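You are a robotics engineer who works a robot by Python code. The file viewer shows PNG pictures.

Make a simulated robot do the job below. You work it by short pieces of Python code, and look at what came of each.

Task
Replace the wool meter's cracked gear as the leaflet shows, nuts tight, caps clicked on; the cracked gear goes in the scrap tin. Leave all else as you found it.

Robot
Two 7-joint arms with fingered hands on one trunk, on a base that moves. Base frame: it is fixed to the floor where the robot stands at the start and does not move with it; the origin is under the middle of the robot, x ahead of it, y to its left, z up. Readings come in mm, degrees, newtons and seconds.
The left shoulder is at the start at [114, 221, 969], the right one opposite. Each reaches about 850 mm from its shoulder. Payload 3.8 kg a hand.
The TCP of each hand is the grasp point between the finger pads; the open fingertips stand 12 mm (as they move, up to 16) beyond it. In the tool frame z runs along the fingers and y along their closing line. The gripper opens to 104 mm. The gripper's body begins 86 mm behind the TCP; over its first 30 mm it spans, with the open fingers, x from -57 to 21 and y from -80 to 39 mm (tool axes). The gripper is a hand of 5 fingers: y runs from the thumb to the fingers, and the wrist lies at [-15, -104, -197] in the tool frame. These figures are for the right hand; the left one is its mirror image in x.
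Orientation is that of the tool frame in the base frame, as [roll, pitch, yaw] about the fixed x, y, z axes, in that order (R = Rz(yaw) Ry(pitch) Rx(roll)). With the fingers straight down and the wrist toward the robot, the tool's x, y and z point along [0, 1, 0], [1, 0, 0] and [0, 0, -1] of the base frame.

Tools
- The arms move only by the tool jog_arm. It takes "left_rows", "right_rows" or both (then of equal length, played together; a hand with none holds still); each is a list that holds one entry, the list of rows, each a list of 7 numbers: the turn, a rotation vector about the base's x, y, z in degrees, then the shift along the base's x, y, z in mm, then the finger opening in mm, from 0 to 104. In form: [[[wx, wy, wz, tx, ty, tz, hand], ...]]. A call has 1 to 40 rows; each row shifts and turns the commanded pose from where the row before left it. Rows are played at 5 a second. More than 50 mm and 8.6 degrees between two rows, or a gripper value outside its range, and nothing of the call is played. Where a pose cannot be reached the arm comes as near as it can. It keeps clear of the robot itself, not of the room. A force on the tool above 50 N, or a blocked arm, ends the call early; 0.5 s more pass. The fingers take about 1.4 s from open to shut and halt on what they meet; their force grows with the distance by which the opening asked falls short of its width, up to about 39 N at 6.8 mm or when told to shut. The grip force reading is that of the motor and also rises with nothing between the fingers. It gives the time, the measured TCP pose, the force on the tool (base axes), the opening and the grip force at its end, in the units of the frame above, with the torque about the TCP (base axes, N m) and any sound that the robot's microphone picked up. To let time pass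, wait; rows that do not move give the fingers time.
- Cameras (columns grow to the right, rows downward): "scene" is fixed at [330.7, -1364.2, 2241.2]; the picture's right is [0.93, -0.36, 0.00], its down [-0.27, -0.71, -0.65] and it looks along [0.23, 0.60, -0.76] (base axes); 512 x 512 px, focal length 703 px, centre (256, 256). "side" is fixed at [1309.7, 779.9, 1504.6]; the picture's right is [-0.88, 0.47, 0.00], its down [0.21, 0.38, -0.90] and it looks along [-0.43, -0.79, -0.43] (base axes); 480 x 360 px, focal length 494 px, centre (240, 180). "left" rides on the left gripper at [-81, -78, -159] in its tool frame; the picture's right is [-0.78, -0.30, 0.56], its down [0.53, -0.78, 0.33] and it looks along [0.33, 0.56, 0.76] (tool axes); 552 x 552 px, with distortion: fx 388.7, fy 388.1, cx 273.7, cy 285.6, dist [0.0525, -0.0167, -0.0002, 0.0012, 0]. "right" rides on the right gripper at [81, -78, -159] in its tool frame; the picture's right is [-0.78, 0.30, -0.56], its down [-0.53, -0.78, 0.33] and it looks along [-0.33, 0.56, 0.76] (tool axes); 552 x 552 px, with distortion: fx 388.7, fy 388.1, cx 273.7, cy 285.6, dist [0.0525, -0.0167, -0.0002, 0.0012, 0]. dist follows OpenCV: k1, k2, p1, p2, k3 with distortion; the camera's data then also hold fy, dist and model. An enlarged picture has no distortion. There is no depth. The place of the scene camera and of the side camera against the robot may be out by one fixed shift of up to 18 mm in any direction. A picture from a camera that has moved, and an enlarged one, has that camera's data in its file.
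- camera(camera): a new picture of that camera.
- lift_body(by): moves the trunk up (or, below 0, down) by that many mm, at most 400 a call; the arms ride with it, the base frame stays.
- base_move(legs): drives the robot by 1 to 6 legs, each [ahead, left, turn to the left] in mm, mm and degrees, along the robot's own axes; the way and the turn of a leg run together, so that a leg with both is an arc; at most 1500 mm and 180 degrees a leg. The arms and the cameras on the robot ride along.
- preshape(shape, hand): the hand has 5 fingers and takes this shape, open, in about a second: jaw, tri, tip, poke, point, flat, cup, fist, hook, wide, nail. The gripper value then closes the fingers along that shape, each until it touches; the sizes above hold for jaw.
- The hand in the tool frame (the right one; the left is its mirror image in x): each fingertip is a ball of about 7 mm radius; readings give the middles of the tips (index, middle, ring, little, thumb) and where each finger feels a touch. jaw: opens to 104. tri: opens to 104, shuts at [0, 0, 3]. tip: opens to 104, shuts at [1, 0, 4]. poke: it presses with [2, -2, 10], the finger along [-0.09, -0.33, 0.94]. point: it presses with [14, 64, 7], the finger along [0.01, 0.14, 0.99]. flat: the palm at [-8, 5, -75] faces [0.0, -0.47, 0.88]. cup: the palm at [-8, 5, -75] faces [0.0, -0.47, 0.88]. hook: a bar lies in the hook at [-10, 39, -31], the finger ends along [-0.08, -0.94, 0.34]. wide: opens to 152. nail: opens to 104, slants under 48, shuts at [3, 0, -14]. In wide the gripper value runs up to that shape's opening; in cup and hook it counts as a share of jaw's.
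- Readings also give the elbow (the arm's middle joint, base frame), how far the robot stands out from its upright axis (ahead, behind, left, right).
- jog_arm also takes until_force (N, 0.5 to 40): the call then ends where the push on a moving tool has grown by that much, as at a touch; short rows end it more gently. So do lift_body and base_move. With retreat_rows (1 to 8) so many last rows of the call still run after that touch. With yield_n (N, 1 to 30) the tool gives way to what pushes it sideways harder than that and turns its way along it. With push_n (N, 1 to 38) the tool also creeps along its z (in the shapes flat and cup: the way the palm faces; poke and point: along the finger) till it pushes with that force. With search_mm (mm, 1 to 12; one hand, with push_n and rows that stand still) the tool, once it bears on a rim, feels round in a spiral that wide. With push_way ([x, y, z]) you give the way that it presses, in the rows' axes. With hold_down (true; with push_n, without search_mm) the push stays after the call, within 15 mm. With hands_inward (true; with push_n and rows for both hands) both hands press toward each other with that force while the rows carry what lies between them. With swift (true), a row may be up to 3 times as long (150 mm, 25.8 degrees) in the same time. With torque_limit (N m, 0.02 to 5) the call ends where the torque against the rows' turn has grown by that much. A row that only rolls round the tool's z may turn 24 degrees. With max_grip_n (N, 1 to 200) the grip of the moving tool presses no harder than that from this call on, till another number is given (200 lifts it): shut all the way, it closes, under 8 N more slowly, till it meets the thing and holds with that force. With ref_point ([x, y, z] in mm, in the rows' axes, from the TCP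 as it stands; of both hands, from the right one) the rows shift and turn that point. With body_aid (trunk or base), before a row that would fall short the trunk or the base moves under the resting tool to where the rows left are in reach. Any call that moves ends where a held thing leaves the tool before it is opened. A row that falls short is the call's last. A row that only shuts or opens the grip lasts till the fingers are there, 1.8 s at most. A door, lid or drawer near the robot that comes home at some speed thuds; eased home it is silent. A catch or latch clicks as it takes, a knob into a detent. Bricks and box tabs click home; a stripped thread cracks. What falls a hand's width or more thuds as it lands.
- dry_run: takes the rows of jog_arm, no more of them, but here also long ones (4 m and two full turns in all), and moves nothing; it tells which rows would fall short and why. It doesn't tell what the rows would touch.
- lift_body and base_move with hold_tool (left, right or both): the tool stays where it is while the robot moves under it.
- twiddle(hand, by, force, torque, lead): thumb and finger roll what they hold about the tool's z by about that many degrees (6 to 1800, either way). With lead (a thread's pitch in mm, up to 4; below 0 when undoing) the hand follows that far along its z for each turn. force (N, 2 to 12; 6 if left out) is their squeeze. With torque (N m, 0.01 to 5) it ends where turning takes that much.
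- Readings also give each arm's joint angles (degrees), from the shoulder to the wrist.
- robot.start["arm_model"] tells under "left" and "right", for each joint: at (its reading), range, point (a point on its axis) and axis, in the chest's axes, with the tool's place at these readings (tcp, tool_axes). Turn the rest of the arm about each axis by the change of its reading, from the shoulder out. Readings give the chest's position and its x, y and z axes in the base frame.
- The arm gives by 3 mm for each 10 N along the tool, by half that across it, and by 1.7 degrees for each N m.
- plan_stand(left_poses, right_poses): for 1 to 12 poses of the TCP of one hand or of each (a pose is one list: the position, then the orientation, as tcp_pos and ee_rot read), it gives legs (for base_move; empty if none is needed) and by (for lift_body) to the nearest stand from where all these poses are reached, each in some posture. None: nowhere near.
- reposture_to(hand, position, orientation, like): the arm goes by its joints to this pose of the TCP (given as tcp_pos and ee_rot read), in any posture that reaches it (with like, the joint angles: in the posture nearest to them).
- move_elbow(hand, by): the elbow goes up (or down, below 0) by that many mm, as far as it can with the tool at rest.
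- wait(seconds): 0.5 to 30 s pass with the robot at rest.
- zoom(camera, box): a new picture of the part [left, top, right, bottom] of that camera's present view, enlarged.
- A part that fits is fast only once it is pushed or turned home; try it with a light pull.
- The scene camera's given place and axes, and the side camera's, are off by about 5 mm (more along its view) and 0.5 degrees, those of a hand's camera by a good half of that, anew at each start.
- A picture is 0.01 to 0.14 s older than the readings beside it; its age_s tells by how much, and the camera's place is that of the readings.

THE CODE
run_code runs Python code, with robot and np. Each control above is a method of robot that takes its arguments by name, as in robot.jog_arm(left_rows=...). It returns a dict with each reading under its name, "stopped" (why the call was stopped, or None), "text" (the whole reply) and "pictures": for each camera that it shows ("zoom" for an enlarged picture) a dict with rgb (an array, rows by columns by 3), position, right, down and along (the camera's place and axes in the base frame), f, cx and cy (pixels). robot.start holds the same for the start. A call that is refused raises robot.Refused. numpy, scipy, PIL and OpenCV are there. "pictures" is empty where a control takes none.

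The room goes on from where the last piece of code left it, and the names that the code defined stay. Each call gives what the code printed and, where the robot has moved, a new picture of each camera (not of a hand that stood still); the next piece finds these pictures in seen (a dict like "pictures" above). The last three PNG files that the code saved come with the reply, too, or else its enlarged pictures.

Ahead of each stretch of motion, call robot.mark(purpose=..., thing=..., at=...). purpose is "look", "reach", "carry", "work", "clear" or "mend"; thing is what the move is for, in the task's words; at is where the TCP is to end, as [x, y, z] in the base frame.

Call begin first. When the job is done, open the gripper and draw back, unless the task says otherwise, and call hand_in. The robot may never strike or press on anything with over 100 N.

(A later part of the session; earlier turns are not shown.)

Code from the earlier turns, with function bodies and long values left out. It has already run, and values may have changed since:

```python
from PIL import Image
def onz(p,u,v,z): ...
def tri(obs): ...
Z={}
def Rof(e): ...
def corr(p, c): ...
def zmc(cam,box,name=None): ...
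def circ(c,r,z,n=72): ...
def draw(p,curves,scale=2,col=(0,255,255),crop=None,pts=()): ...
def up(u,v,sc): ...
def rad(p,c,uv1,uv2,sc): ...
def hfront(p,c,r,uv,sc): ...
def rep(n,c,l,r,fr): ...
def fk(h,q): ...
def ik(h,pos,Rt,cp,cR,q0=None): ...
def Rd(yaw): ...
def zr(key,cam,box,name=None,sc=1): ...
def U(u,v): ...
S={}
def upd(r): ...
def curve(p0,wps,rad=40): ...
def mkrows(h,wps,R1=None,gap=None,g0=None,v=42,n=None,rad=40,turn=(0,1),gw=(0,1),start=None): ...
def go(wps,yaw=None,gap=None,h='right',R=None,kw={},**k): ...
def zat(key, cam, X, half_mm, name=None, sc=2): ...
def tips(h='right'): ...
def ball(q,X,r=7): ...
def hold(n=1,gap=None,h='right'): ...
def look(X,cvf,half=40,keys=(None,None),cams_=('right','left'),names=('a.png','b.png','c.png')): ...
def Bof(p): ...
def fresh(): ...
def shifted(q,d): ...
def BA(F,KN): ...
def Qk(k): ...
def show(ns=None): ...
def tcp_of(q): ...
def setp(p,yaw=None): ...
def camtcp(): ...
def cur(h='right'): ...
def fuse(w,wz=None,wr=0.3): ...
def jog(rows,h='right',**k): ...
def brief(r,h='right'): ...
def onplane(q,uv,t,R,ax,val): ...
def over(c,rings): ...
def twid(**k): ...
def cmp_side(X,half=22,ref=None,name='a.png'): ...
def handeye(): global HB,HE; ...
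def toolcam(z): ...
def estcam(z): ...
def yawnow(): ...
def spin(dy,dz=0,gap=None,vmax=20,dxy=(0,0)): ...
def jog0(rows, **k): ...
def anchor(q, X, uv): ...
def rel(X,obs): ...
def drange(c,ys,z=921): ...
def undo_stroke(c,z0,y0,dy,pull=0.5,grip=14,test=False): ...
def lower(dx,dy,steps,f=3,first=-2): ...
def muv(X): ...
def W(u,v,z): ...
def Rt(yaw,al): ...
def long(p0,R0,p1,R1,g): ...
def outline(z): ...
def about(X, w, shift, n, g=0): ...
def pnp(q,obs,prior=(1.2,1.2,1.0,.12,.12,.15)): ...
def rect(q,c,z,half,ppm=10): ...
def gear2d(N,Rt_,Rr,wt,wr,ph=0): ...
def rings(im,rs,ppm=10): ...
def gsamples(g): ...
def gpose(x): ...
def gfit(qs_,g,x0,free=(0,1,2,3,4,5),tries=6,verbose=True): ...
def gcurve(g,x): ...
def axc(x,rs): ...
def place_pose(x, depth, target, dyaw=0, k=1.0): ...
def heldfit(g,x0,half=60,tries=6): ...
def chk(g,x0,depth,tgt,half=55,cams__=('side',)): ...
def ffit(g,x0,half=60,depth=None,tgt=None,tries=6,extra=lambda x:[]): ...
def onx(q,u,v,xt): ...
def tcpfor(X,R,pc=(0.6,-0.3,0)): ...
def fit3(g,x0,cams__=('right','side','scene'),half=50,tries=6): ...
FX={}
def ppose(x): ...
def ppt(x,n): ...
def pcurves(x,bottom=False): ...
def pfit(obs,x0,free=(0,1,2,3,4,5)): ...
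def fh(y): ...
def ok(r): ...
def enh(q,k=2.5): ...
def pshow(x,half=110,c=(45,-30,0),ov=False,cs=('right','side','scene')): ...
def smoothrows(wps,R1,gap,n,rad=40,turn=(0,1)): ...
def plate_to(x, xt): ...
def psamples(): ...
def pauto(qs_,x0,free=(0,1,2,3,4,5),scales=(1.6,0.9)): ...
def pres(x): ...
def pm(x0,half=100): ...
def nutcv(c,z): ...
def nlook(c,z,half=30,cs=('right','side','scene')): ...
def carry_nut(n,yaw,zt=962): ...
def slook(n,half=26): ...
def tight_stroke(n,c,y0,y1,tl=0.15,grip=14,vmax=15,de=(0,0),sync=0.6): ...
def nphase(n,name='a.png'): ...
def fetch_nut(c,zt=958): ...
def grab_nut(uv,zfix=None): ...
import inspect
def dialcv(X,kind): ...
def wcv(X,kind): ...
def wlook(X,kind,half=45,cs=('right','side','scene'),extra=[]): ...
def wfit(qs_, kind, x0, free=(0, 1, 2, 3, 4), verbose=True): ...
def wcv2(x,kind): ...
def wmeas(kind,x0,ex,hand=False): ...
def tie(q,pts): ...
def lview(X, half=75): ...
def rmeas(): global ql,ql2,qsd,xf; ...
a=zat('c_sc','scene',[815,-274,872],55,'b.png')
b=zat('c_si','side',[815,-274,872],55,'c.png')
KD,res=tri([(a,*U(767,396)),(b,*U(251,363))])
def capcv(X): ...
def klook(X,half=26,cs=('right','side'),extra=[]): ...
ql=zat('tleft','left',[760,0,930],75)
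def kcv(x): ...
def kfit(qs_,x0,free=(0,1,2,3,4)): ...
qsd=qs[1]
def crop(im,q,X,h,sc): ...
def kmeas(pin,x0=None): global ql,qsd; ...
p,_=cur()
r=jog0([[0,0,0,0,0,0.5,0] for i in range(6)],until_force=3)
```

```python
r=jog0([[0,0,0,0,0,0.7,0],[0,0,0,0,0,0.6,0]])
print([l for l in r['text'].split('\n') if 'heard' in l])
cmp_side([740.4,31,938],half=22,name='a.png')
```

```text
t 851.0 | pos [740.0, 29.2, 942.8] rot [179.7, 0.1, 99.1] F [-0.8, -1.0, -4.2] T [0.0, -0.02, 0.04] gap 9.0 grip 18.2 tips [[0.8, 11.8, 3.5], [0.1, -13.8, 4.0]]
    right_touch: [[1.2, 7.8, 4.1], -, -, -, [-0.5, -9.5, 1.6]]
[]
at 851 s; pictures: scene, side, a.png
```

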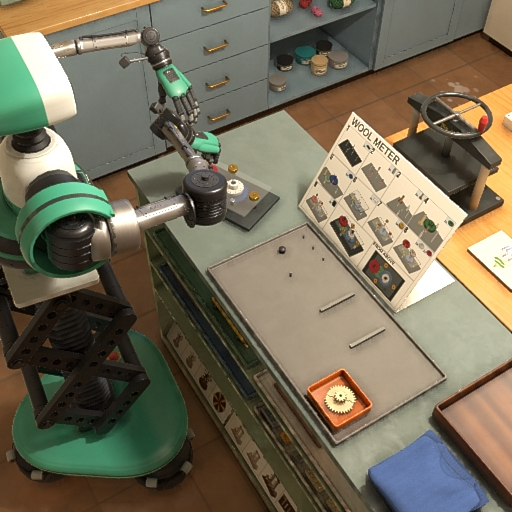

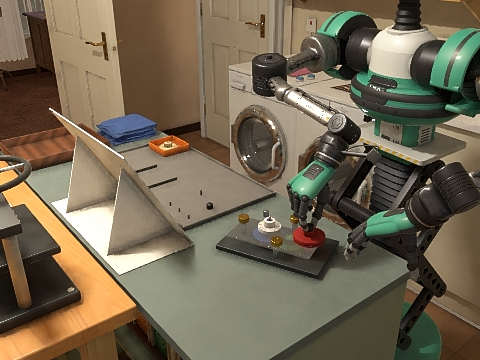

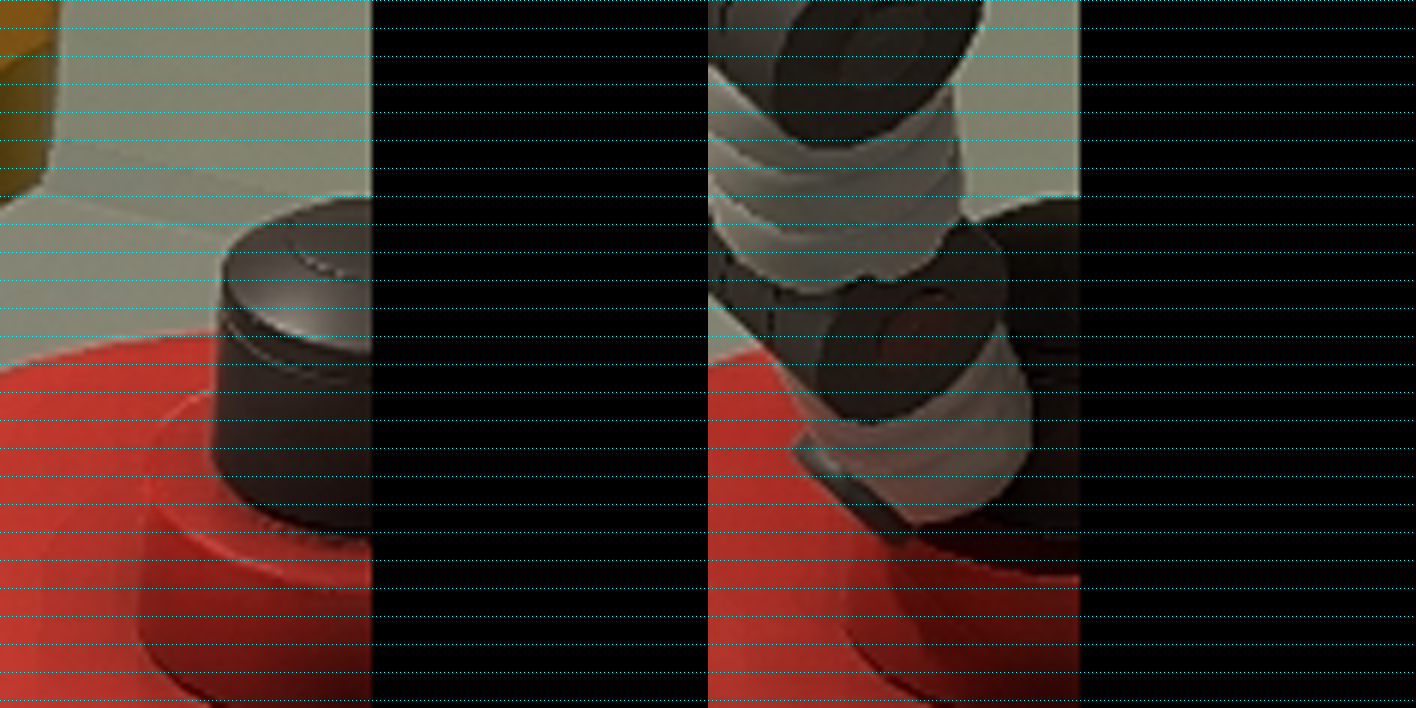

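```python
p,_=cur();robot.mark(purpose='clear',thing='first black cap',at=[p[0],p[1],972])
r=jog0(hold(1,28))
if r['stopped']: r=jog0(hold(1,28))
fuse(0.7,0.7,0.7);p,_=cur()
K=np.array([843.4,-274.8,878.4])
T=tcpfor([K[0],K[1],895],Rd(99),(0.6,-0.6,0))
robot.mark(purpose='reach',thing='second black cap',at=[T[0],T[1],879])
r=go([[p[0],p[1],980],[T[0],T[1],968],T],99,28,rad=18)
qs=klook(K)
q=zat('t2','side',[767,-10,920],70,'c.png')
```

```text
t 853.1 | pos [740.1, 29.4, 942.6] rot [179.7, 0.1, 99.1] F [-0.1, 0.1, 0.2] T [-0.03, 0.02, 0.01] gap 25.5 grip 0.1 tips [[-0.8, 21.8, 3.7], [-0.1, -21.4, 2.8]]
    right_mean force: [-0.2, -0.17, -0.16]
   est [739.79  29.27 943.06] meas [739.8   29.13 942.28] rot [179.75   0.09  99.09]
t 856.2 | pos [844.9, -273.4, 894.6] rot [-180.0, -0.1, 98.7] F [1.1, -0.4, 0.4] T [0.01, -0.01, 0.03] gap 25.5 grip 0.0 tips [[-0.8, 21.8, 3.7], [-0.1, -21.4, 2.8]]
   est [ 844.63 -274.76  894.93] meas [ 846.24 -273.15  894.72] rot [180.    -0.03  98.91]
at 856 s; pictures: scene, right, side, a.png, b.png, c.png
```

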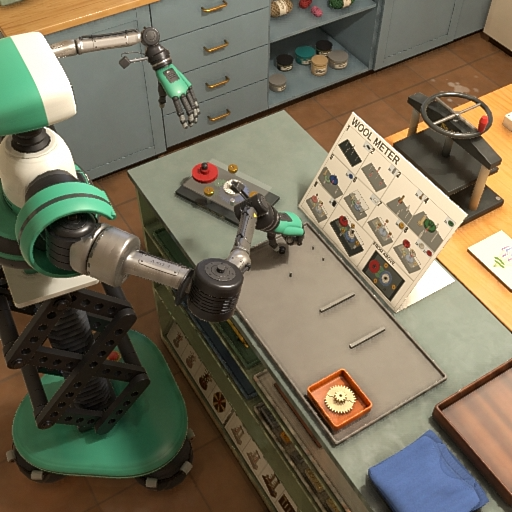

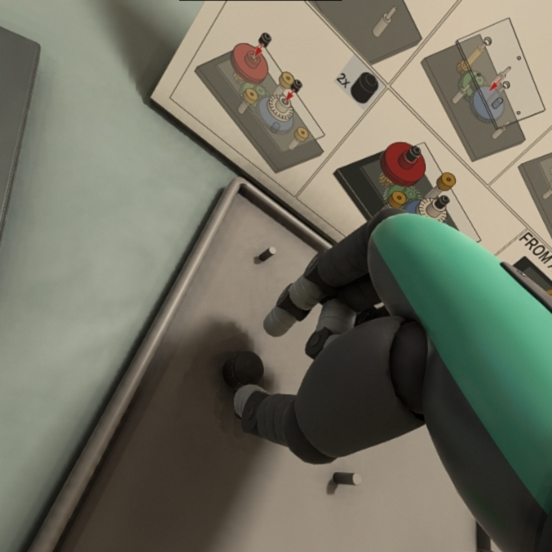

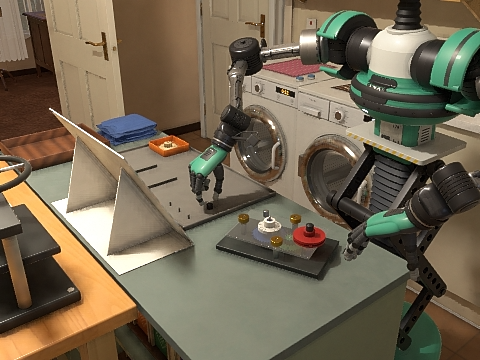

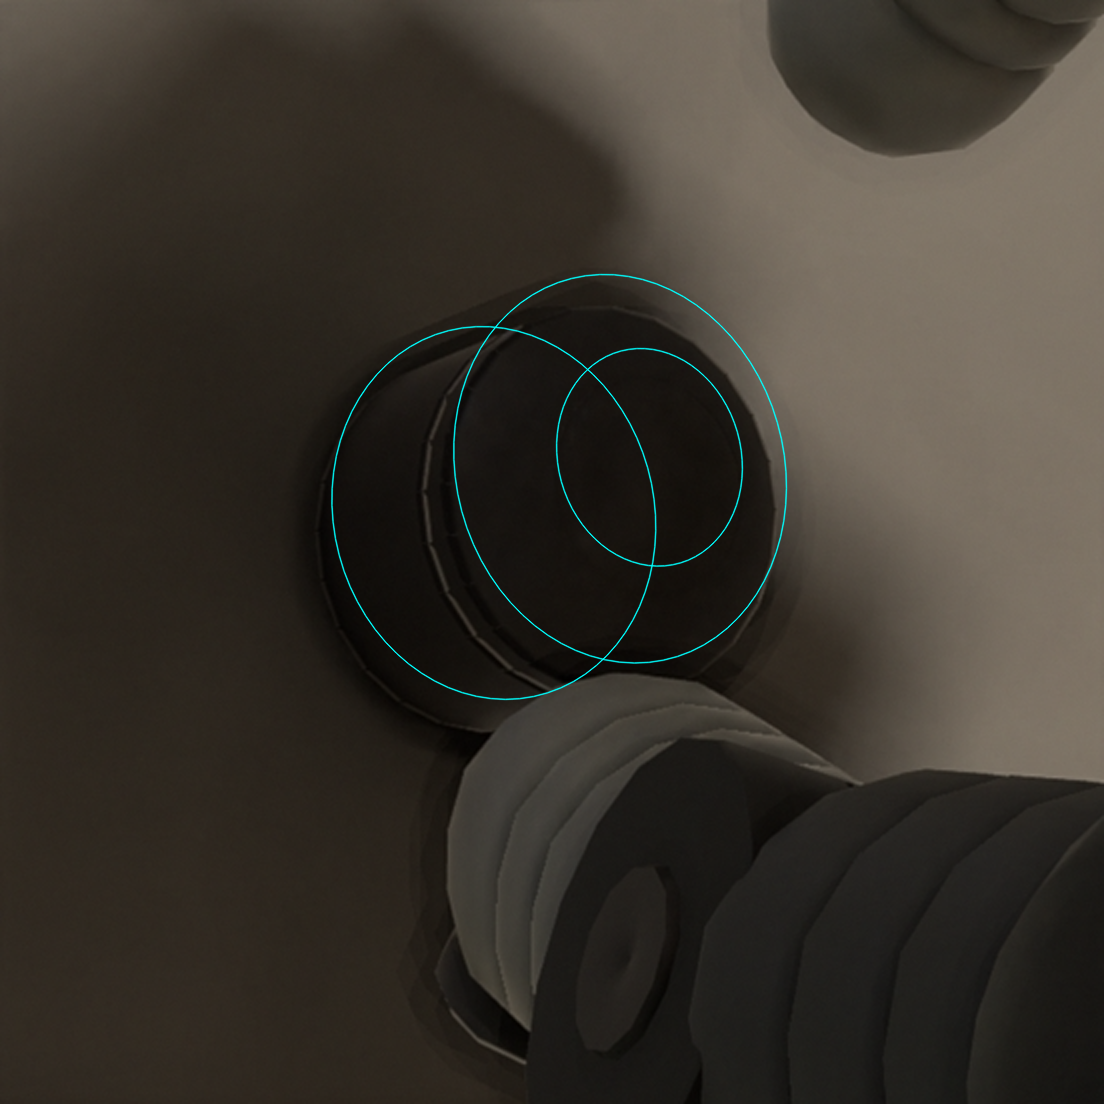

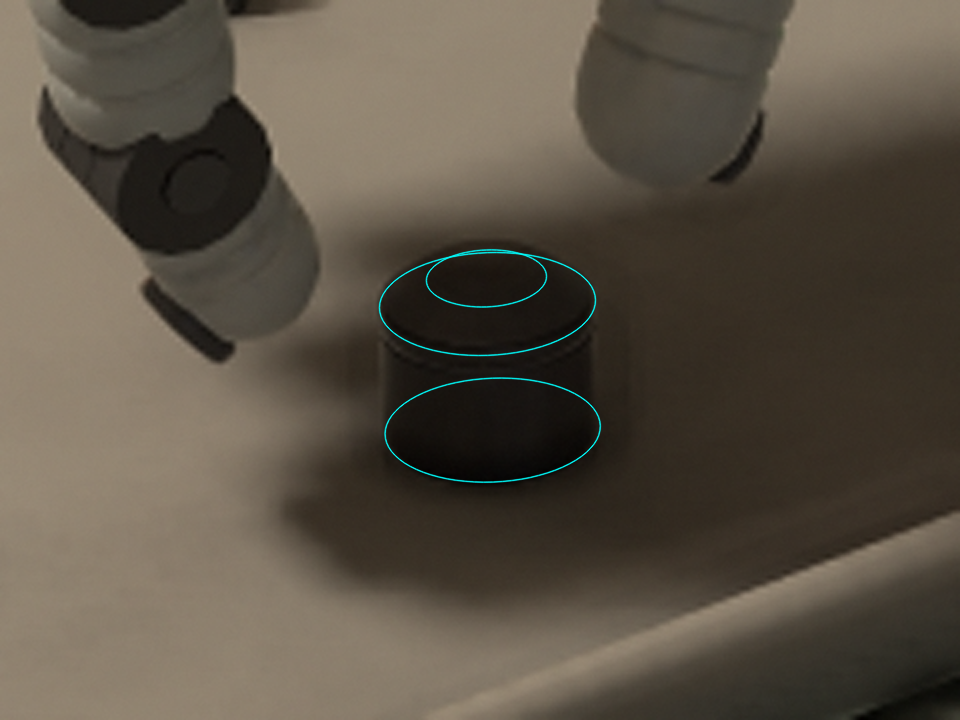

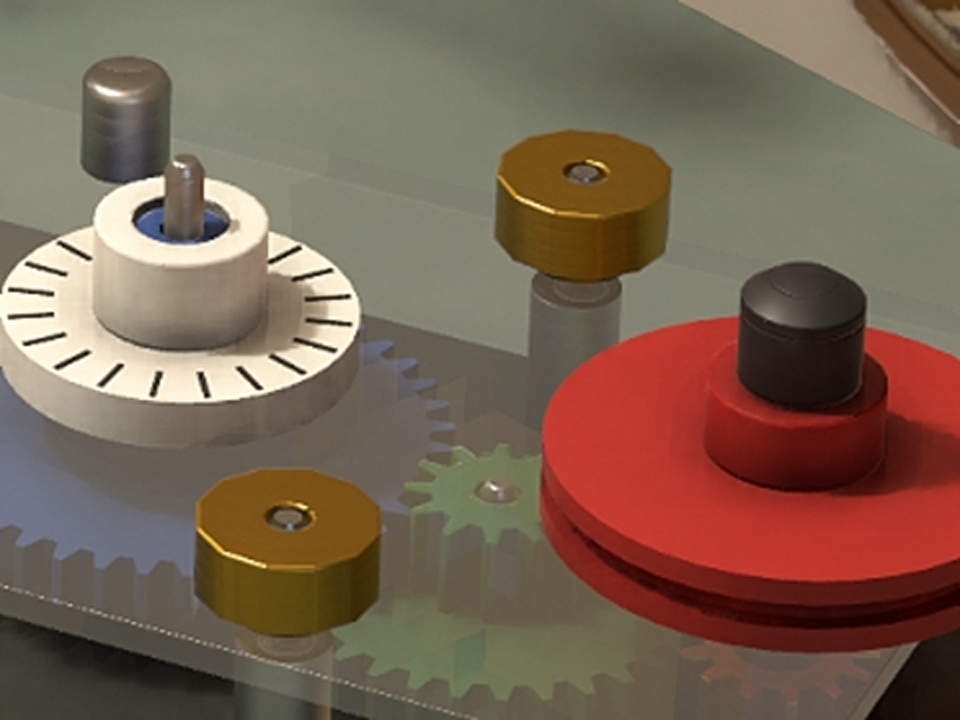

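```python
qr=estcam(Z['tright']);X=onz(qr,*U(610,501),878.4);t,R=cur();print(X,R.T@(X-t))
T=tcpfor([X[0],X[1],879.0],R,(0.5,-0.7,0))
r=go([T],R=Rd(99),gap=28,v=6,kw=dict(until_force=3))
if ok(r): r=jog(hold(1,0),max_grip_n=18)
qs=klook(X)
```

```text
[ 841.55 -275.08  878.4 ] [ 0.15 -3.09 16.53]
t 857.5 | pos [842.8, -274.7, 879.3] rot [-180.0, -0.1, 98.7] F [-0.6, 1.0, -0.6] T [0.03, 0.04, 0.0] gap 25.5 grip 0.1 tips [[-0.8, 21.8, 3.7], [-0.1, -21.4, 2.8]]
   est [ 842.53 -275.18  879.03] meas [ 843.18 -274.31  879.13] rot [180.    -0.03  98.91]
t 858.8 | pos [842.8, -274.8, 879.5] rot [-180.0, -0.1, 98.7] F [-0.8, 0.1, -1.2] T [0.0, -0.01, 0.0] gap 9.1 grip 17.9 tips [[4.1, 10.8, 4.3], [-2.6, -13.1, 1.6]]
    right_mean force: [0.15, -0.01, -0.26]
    right_touch: [[2.8, 7.5, 3.0], -, -, -, [-2.2, -8.9, 1.9]]
   est [ 842.69 -274.98  879.1 ] meas [ 843.16 -274.39  879.29] rot [180.    -0.05  98.85]
at 859 s; pictures: scene, right, side, a.png, b.png
```

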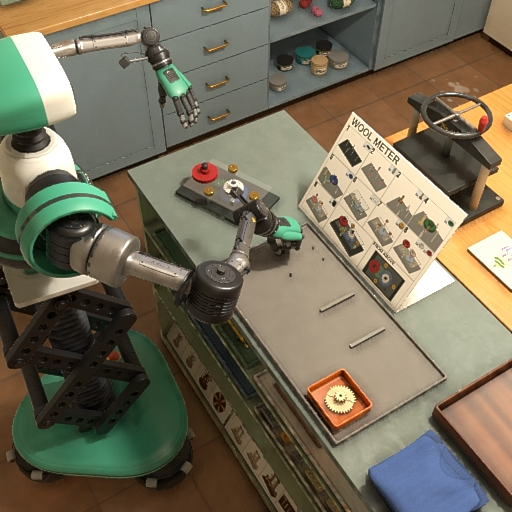

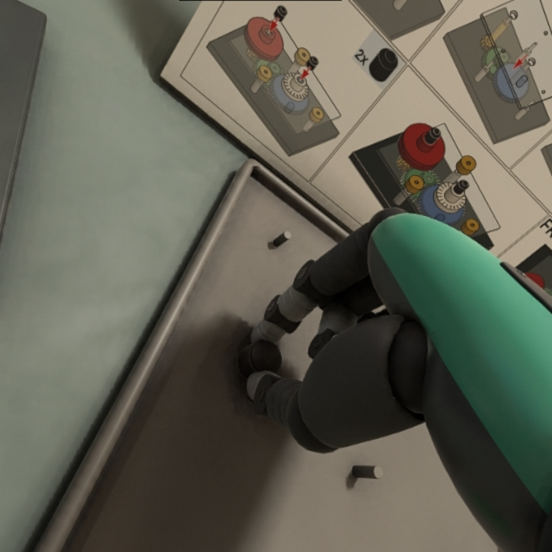

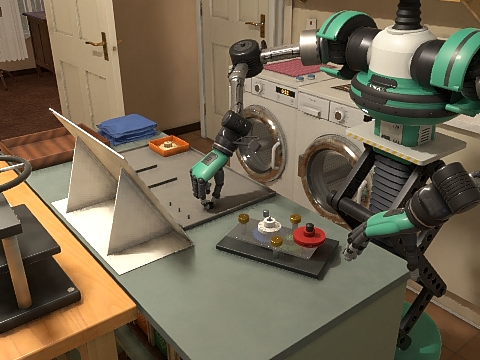

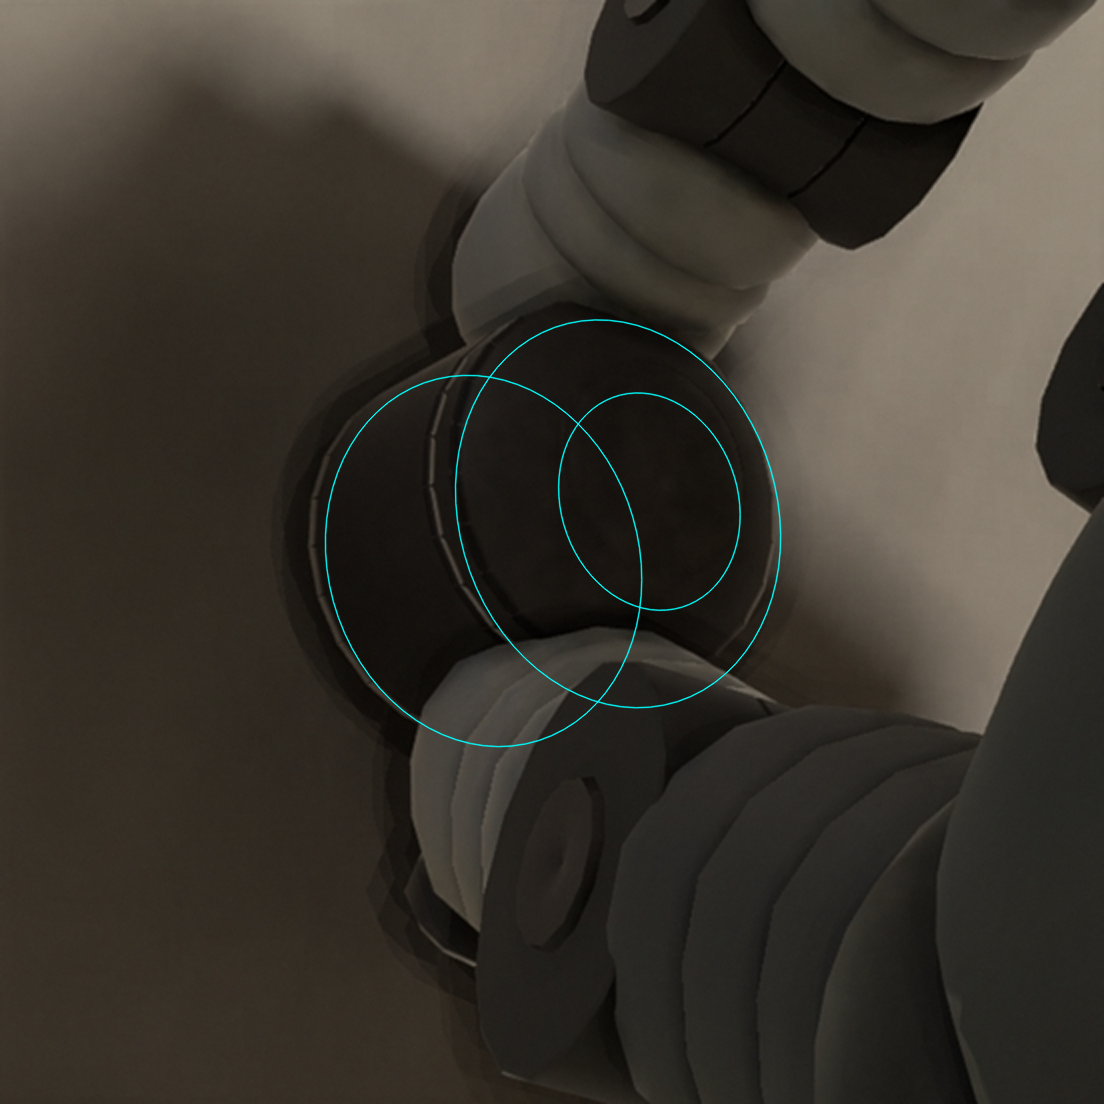

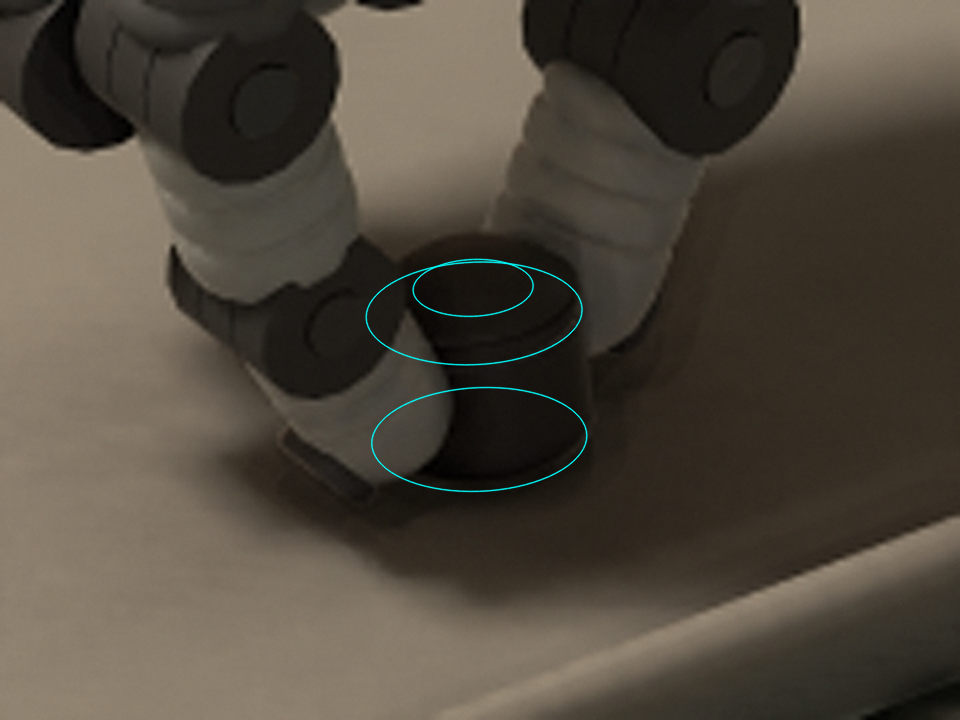

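```python
X2=onz(estcam(Z['tright']),*U(608,500),879.3);t,R=cur();KT=R.T@(X2-t);print(KT)
R1=Rd(99);T=tcpfor([793.82,-50.34,956.3],R1,(KT[0],KT[1],0));p,_=cur()
robot.mark(purpose='carry',thing="second black cap onto the dial's pin",at=[T[0],T[1],943])
r=jog([[0,0,0,0,0,dz,0] for dz in (2,4,6)],until_force=6)
tp=np.array(S['right_fingertips']);print(tp)
if ok(r) and abs(tp[0,0]-tp[-1,0])<9:
    r=go([[p[0],p[1],976],[T[0],T[1],976],T],R=R1,gap=0,rad=18,v=34)
t,R=cur();Xh=t+R@KT
exK=[circ(FX['pinD'],1.7,941.1),circ(FX['pinD'],3,938),circ(FX['pinD'],3,930)]
qs=klook(Xh+[0.3,0.4,0.4],cs=('right','side','scene'),extra=exK)
```

```text
[ 1.37 -1.5  -0.2 ]
t 860.0 | pos [841.7, -275.7, 892.6] rot [-179.6, 0.1, 99.1] F [0.6, 0.9, -0.5] T [-0.07, 0.02, 0.02] gap 8.3 grip 17.9 tips [[0.7, 10.5, 3.2], [0.8, -14.5, 2.4]]
    right_touch: [[1.3, 8.1, 3.5], -, -, -, [0.5, -8.6, 2.6]]
   est [ 842.47 -275.17  891.32] meas [ 841.79 -275.73  892.01] rot [-179.88   -0.01   98.92]
[[  0.7  10.5   3.2]
 [ -6.9  -2.3 -57.1]
 [-25.   -5.4 -64.6]
 [-37.5  -5.7 -70.4]
 [  0.8 -14.5   2.4]]
t 863.1 | pos [793.0, -49.2, 954.8] rot [-179.6, -0.2, 98.9] F [0.4, 0.1, 0.5] T [-0.02, -0.01, 0.0] gap 8.3 grip 18.3 tips [[0.7, 10.5, 3.2], [0.8, -14.5, 2.4]]
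    right_touch: [[1.3, 8.2, 3.0], -, -, -, [1.2, -9.7, 1.4]]
   est [795.02 -50.93 956.06] meas [793.52 -49.35 955.34] rot [-179.88   -0.06   98.97]
at 863 s; pictures: scene, right, side, a.png, b.png, c.png
```

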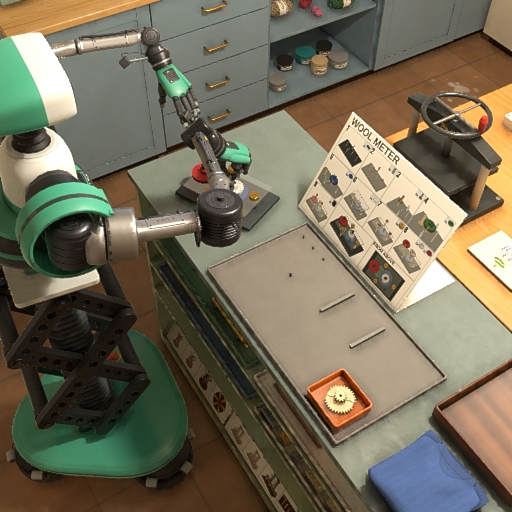

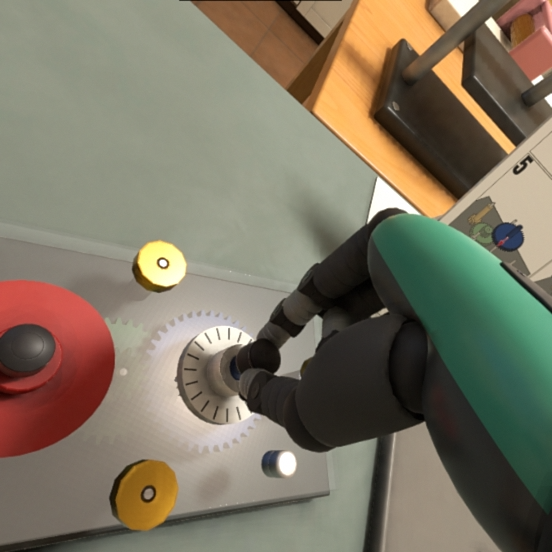

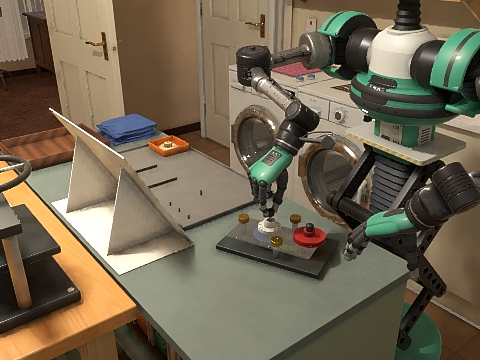

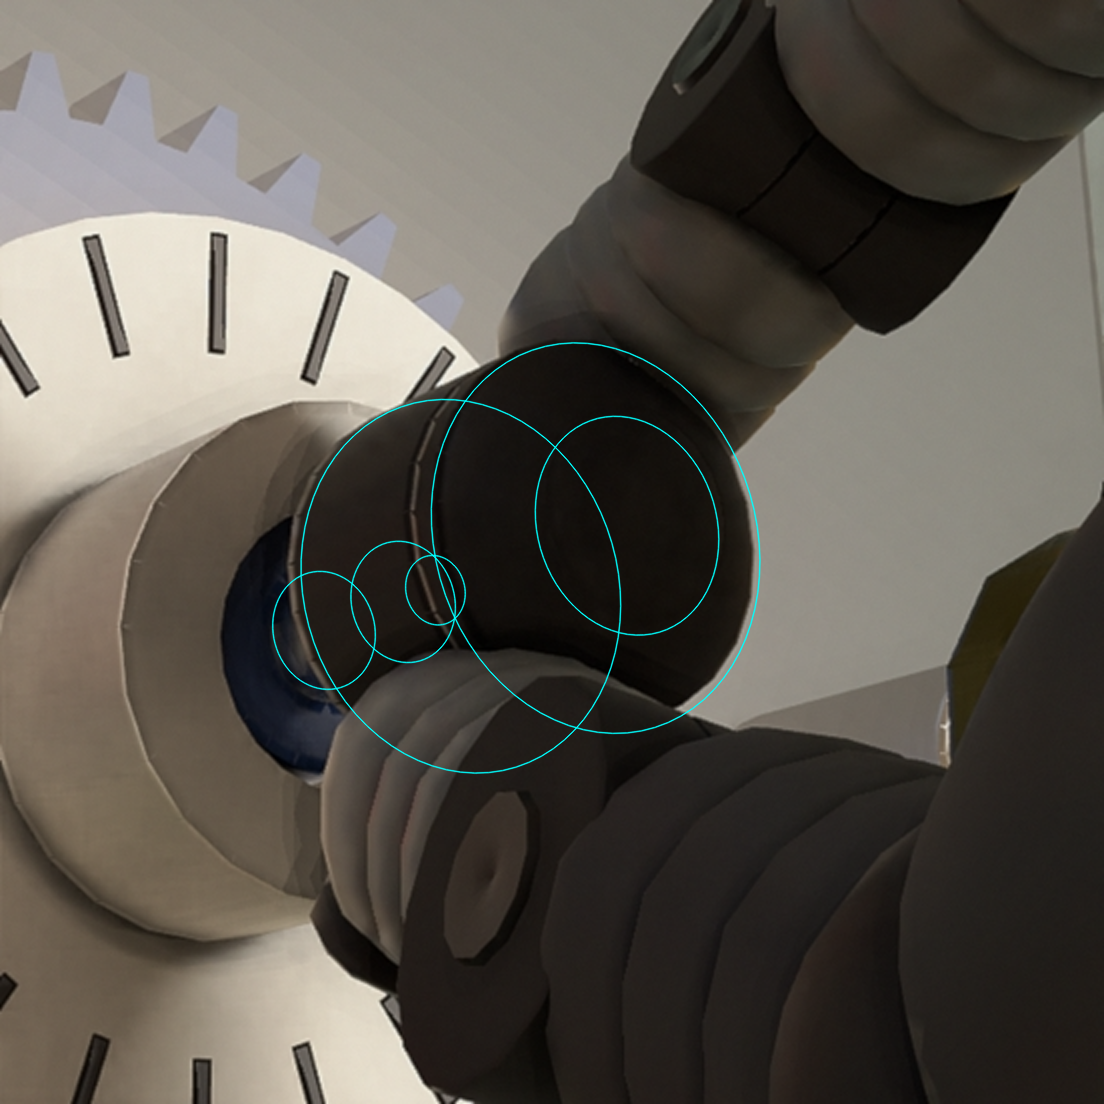

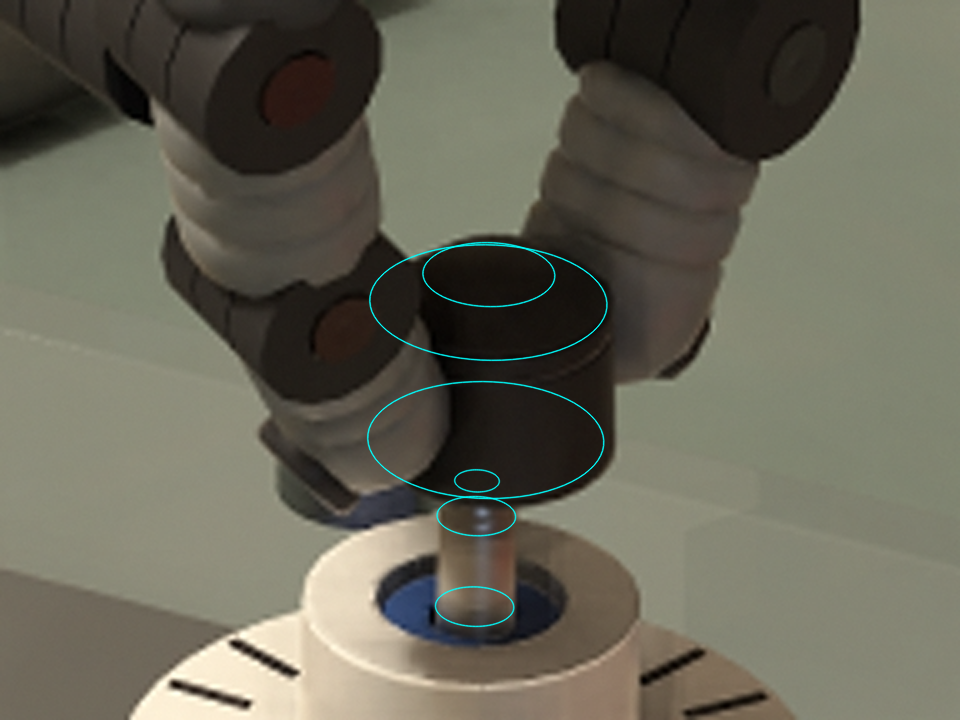

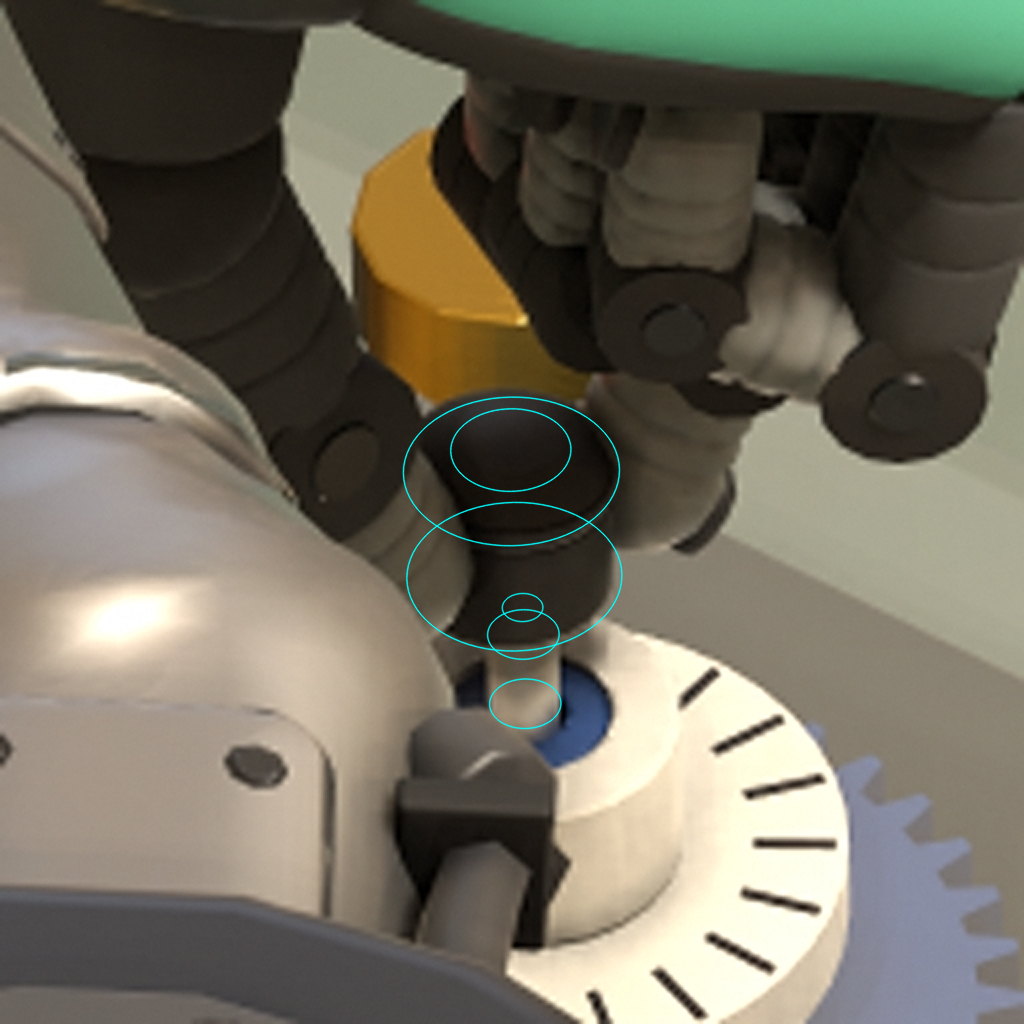

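```python
src=inspect.getsource(kfit).replace("(5,2.9),(2,3.7)","(5,3.3),(2,4.2)").replace("(9,-12),(9,-9)","(8.6,-12.3),(9,-11.9),(9,-9)")
exec(src)
print('check on the tray:');kfit([a,b],[*KD,0,0])
xk=kfit(qs[1:],[793.3,-48.5,956.3,0,0]);xk0=kfit(qs[1:],[793.3,-48.5,956.3,0,0],free=(0,1,2))
ql=zat('tleft','left',[775,-20,930],75)
Image.fromarray(draw(ql,[circ(FX['nut'+n],2,921.7) for n in 'ABC']+exK+kcv(xk),2)).save('a.png')
Image.fromarray(draw(qs[1],kcv(xk)+exK,2)).save('b.png');Image.fromarray(draw(qs[2],kcv(xk)+exK,2)).save('c.png')
```

```text
check on the tray:
fit [ 843.72 -274.4   878.94   -0.86    0.1 ] bottom [ 843.7  -274.58  866.94] score 1.43
fit [793.54 -48.49 956.54  -1.31   2.89] bottom [792.93 -48.76 944.56] score 0.91
fit [793.24 -48.54 956.49   0.     0.  ] bottom [793.24 -48.54 944.49] score 0.89
at 863 s; pictures: a.png, b.png, c.png
```

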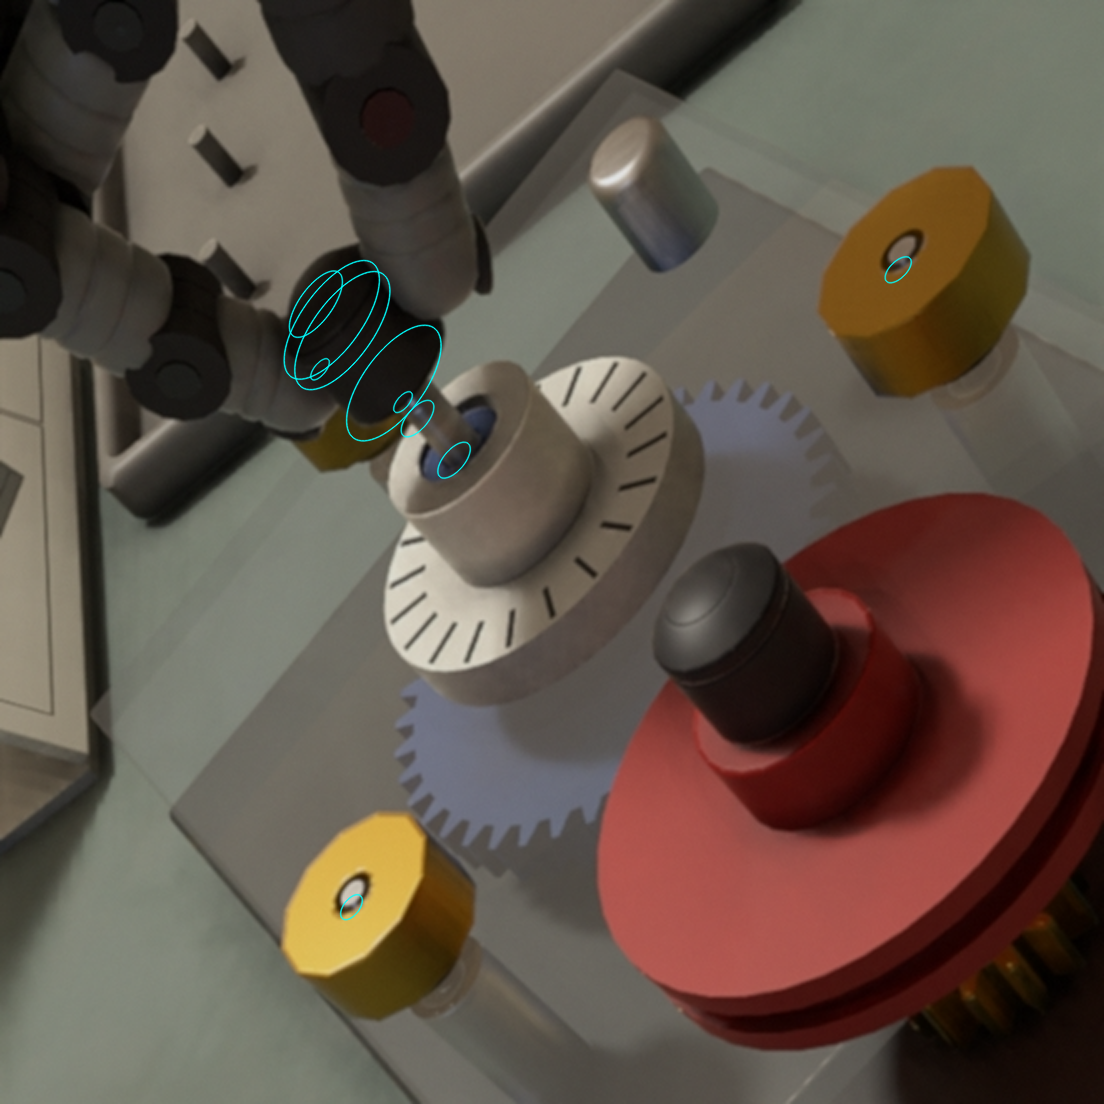

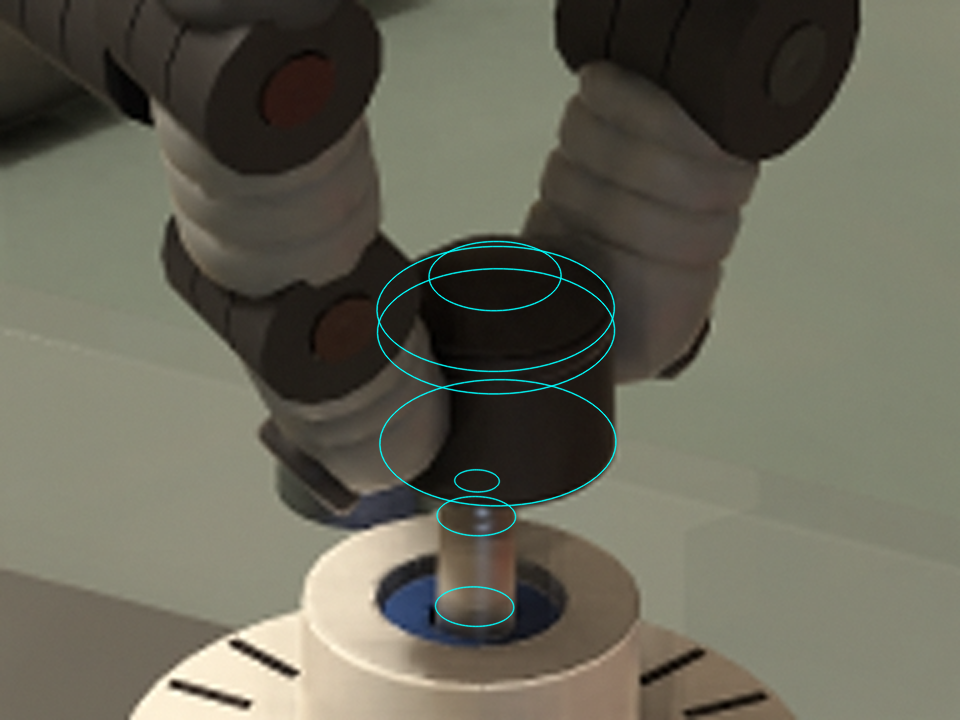

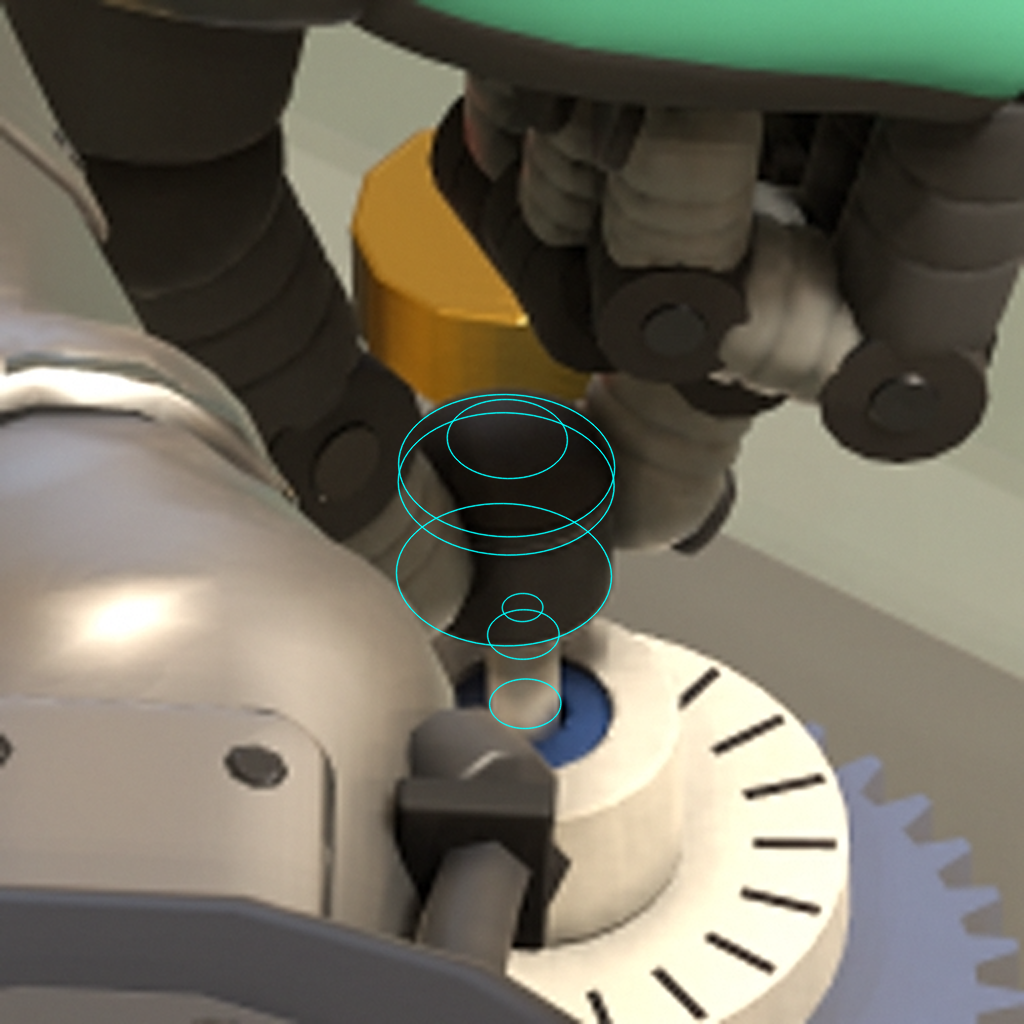

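```python
r=jog([[0,-0.7,0,0.5,-0.5,-0.4,0],[0,-0.6,0,0.4,-0.4,-0.8,0]]+[[0,0,0,0,0,-dz,0] for dz in(1,1.2,1.5,1.8,2,2,1.5,1.2,1,1)],until_force=4)
kmeas('pinD')
```

```text
t 866.3 | pos [795.2, -51.8, 943.4] rot [178.7, 0.5, 99.0] F [0.5, 0.0, 1.2] T [0.0, 0.02, -0.05] gap 8.7 grip 17.8 tips [[0.7, 10.5, 3.2], [0.8, -14.5, 2.4]]
    right_touch: [[0.8, 7.0, 3.9], -, -, -, [1.0, -9.0, 2.2]]
    stopped in row 12 (right hand): the force on the tool changed by as much as was asked; the commanded pose now lies on the row's line, as far along as the tool got
   est [794.93 -51.59 943.6 ] meas [794.93 -51.59 943.6 ] rot [178.8    0.25  98.98]
at 866 s; pictures: scene, right, side, a.png, b.png, c.png
```

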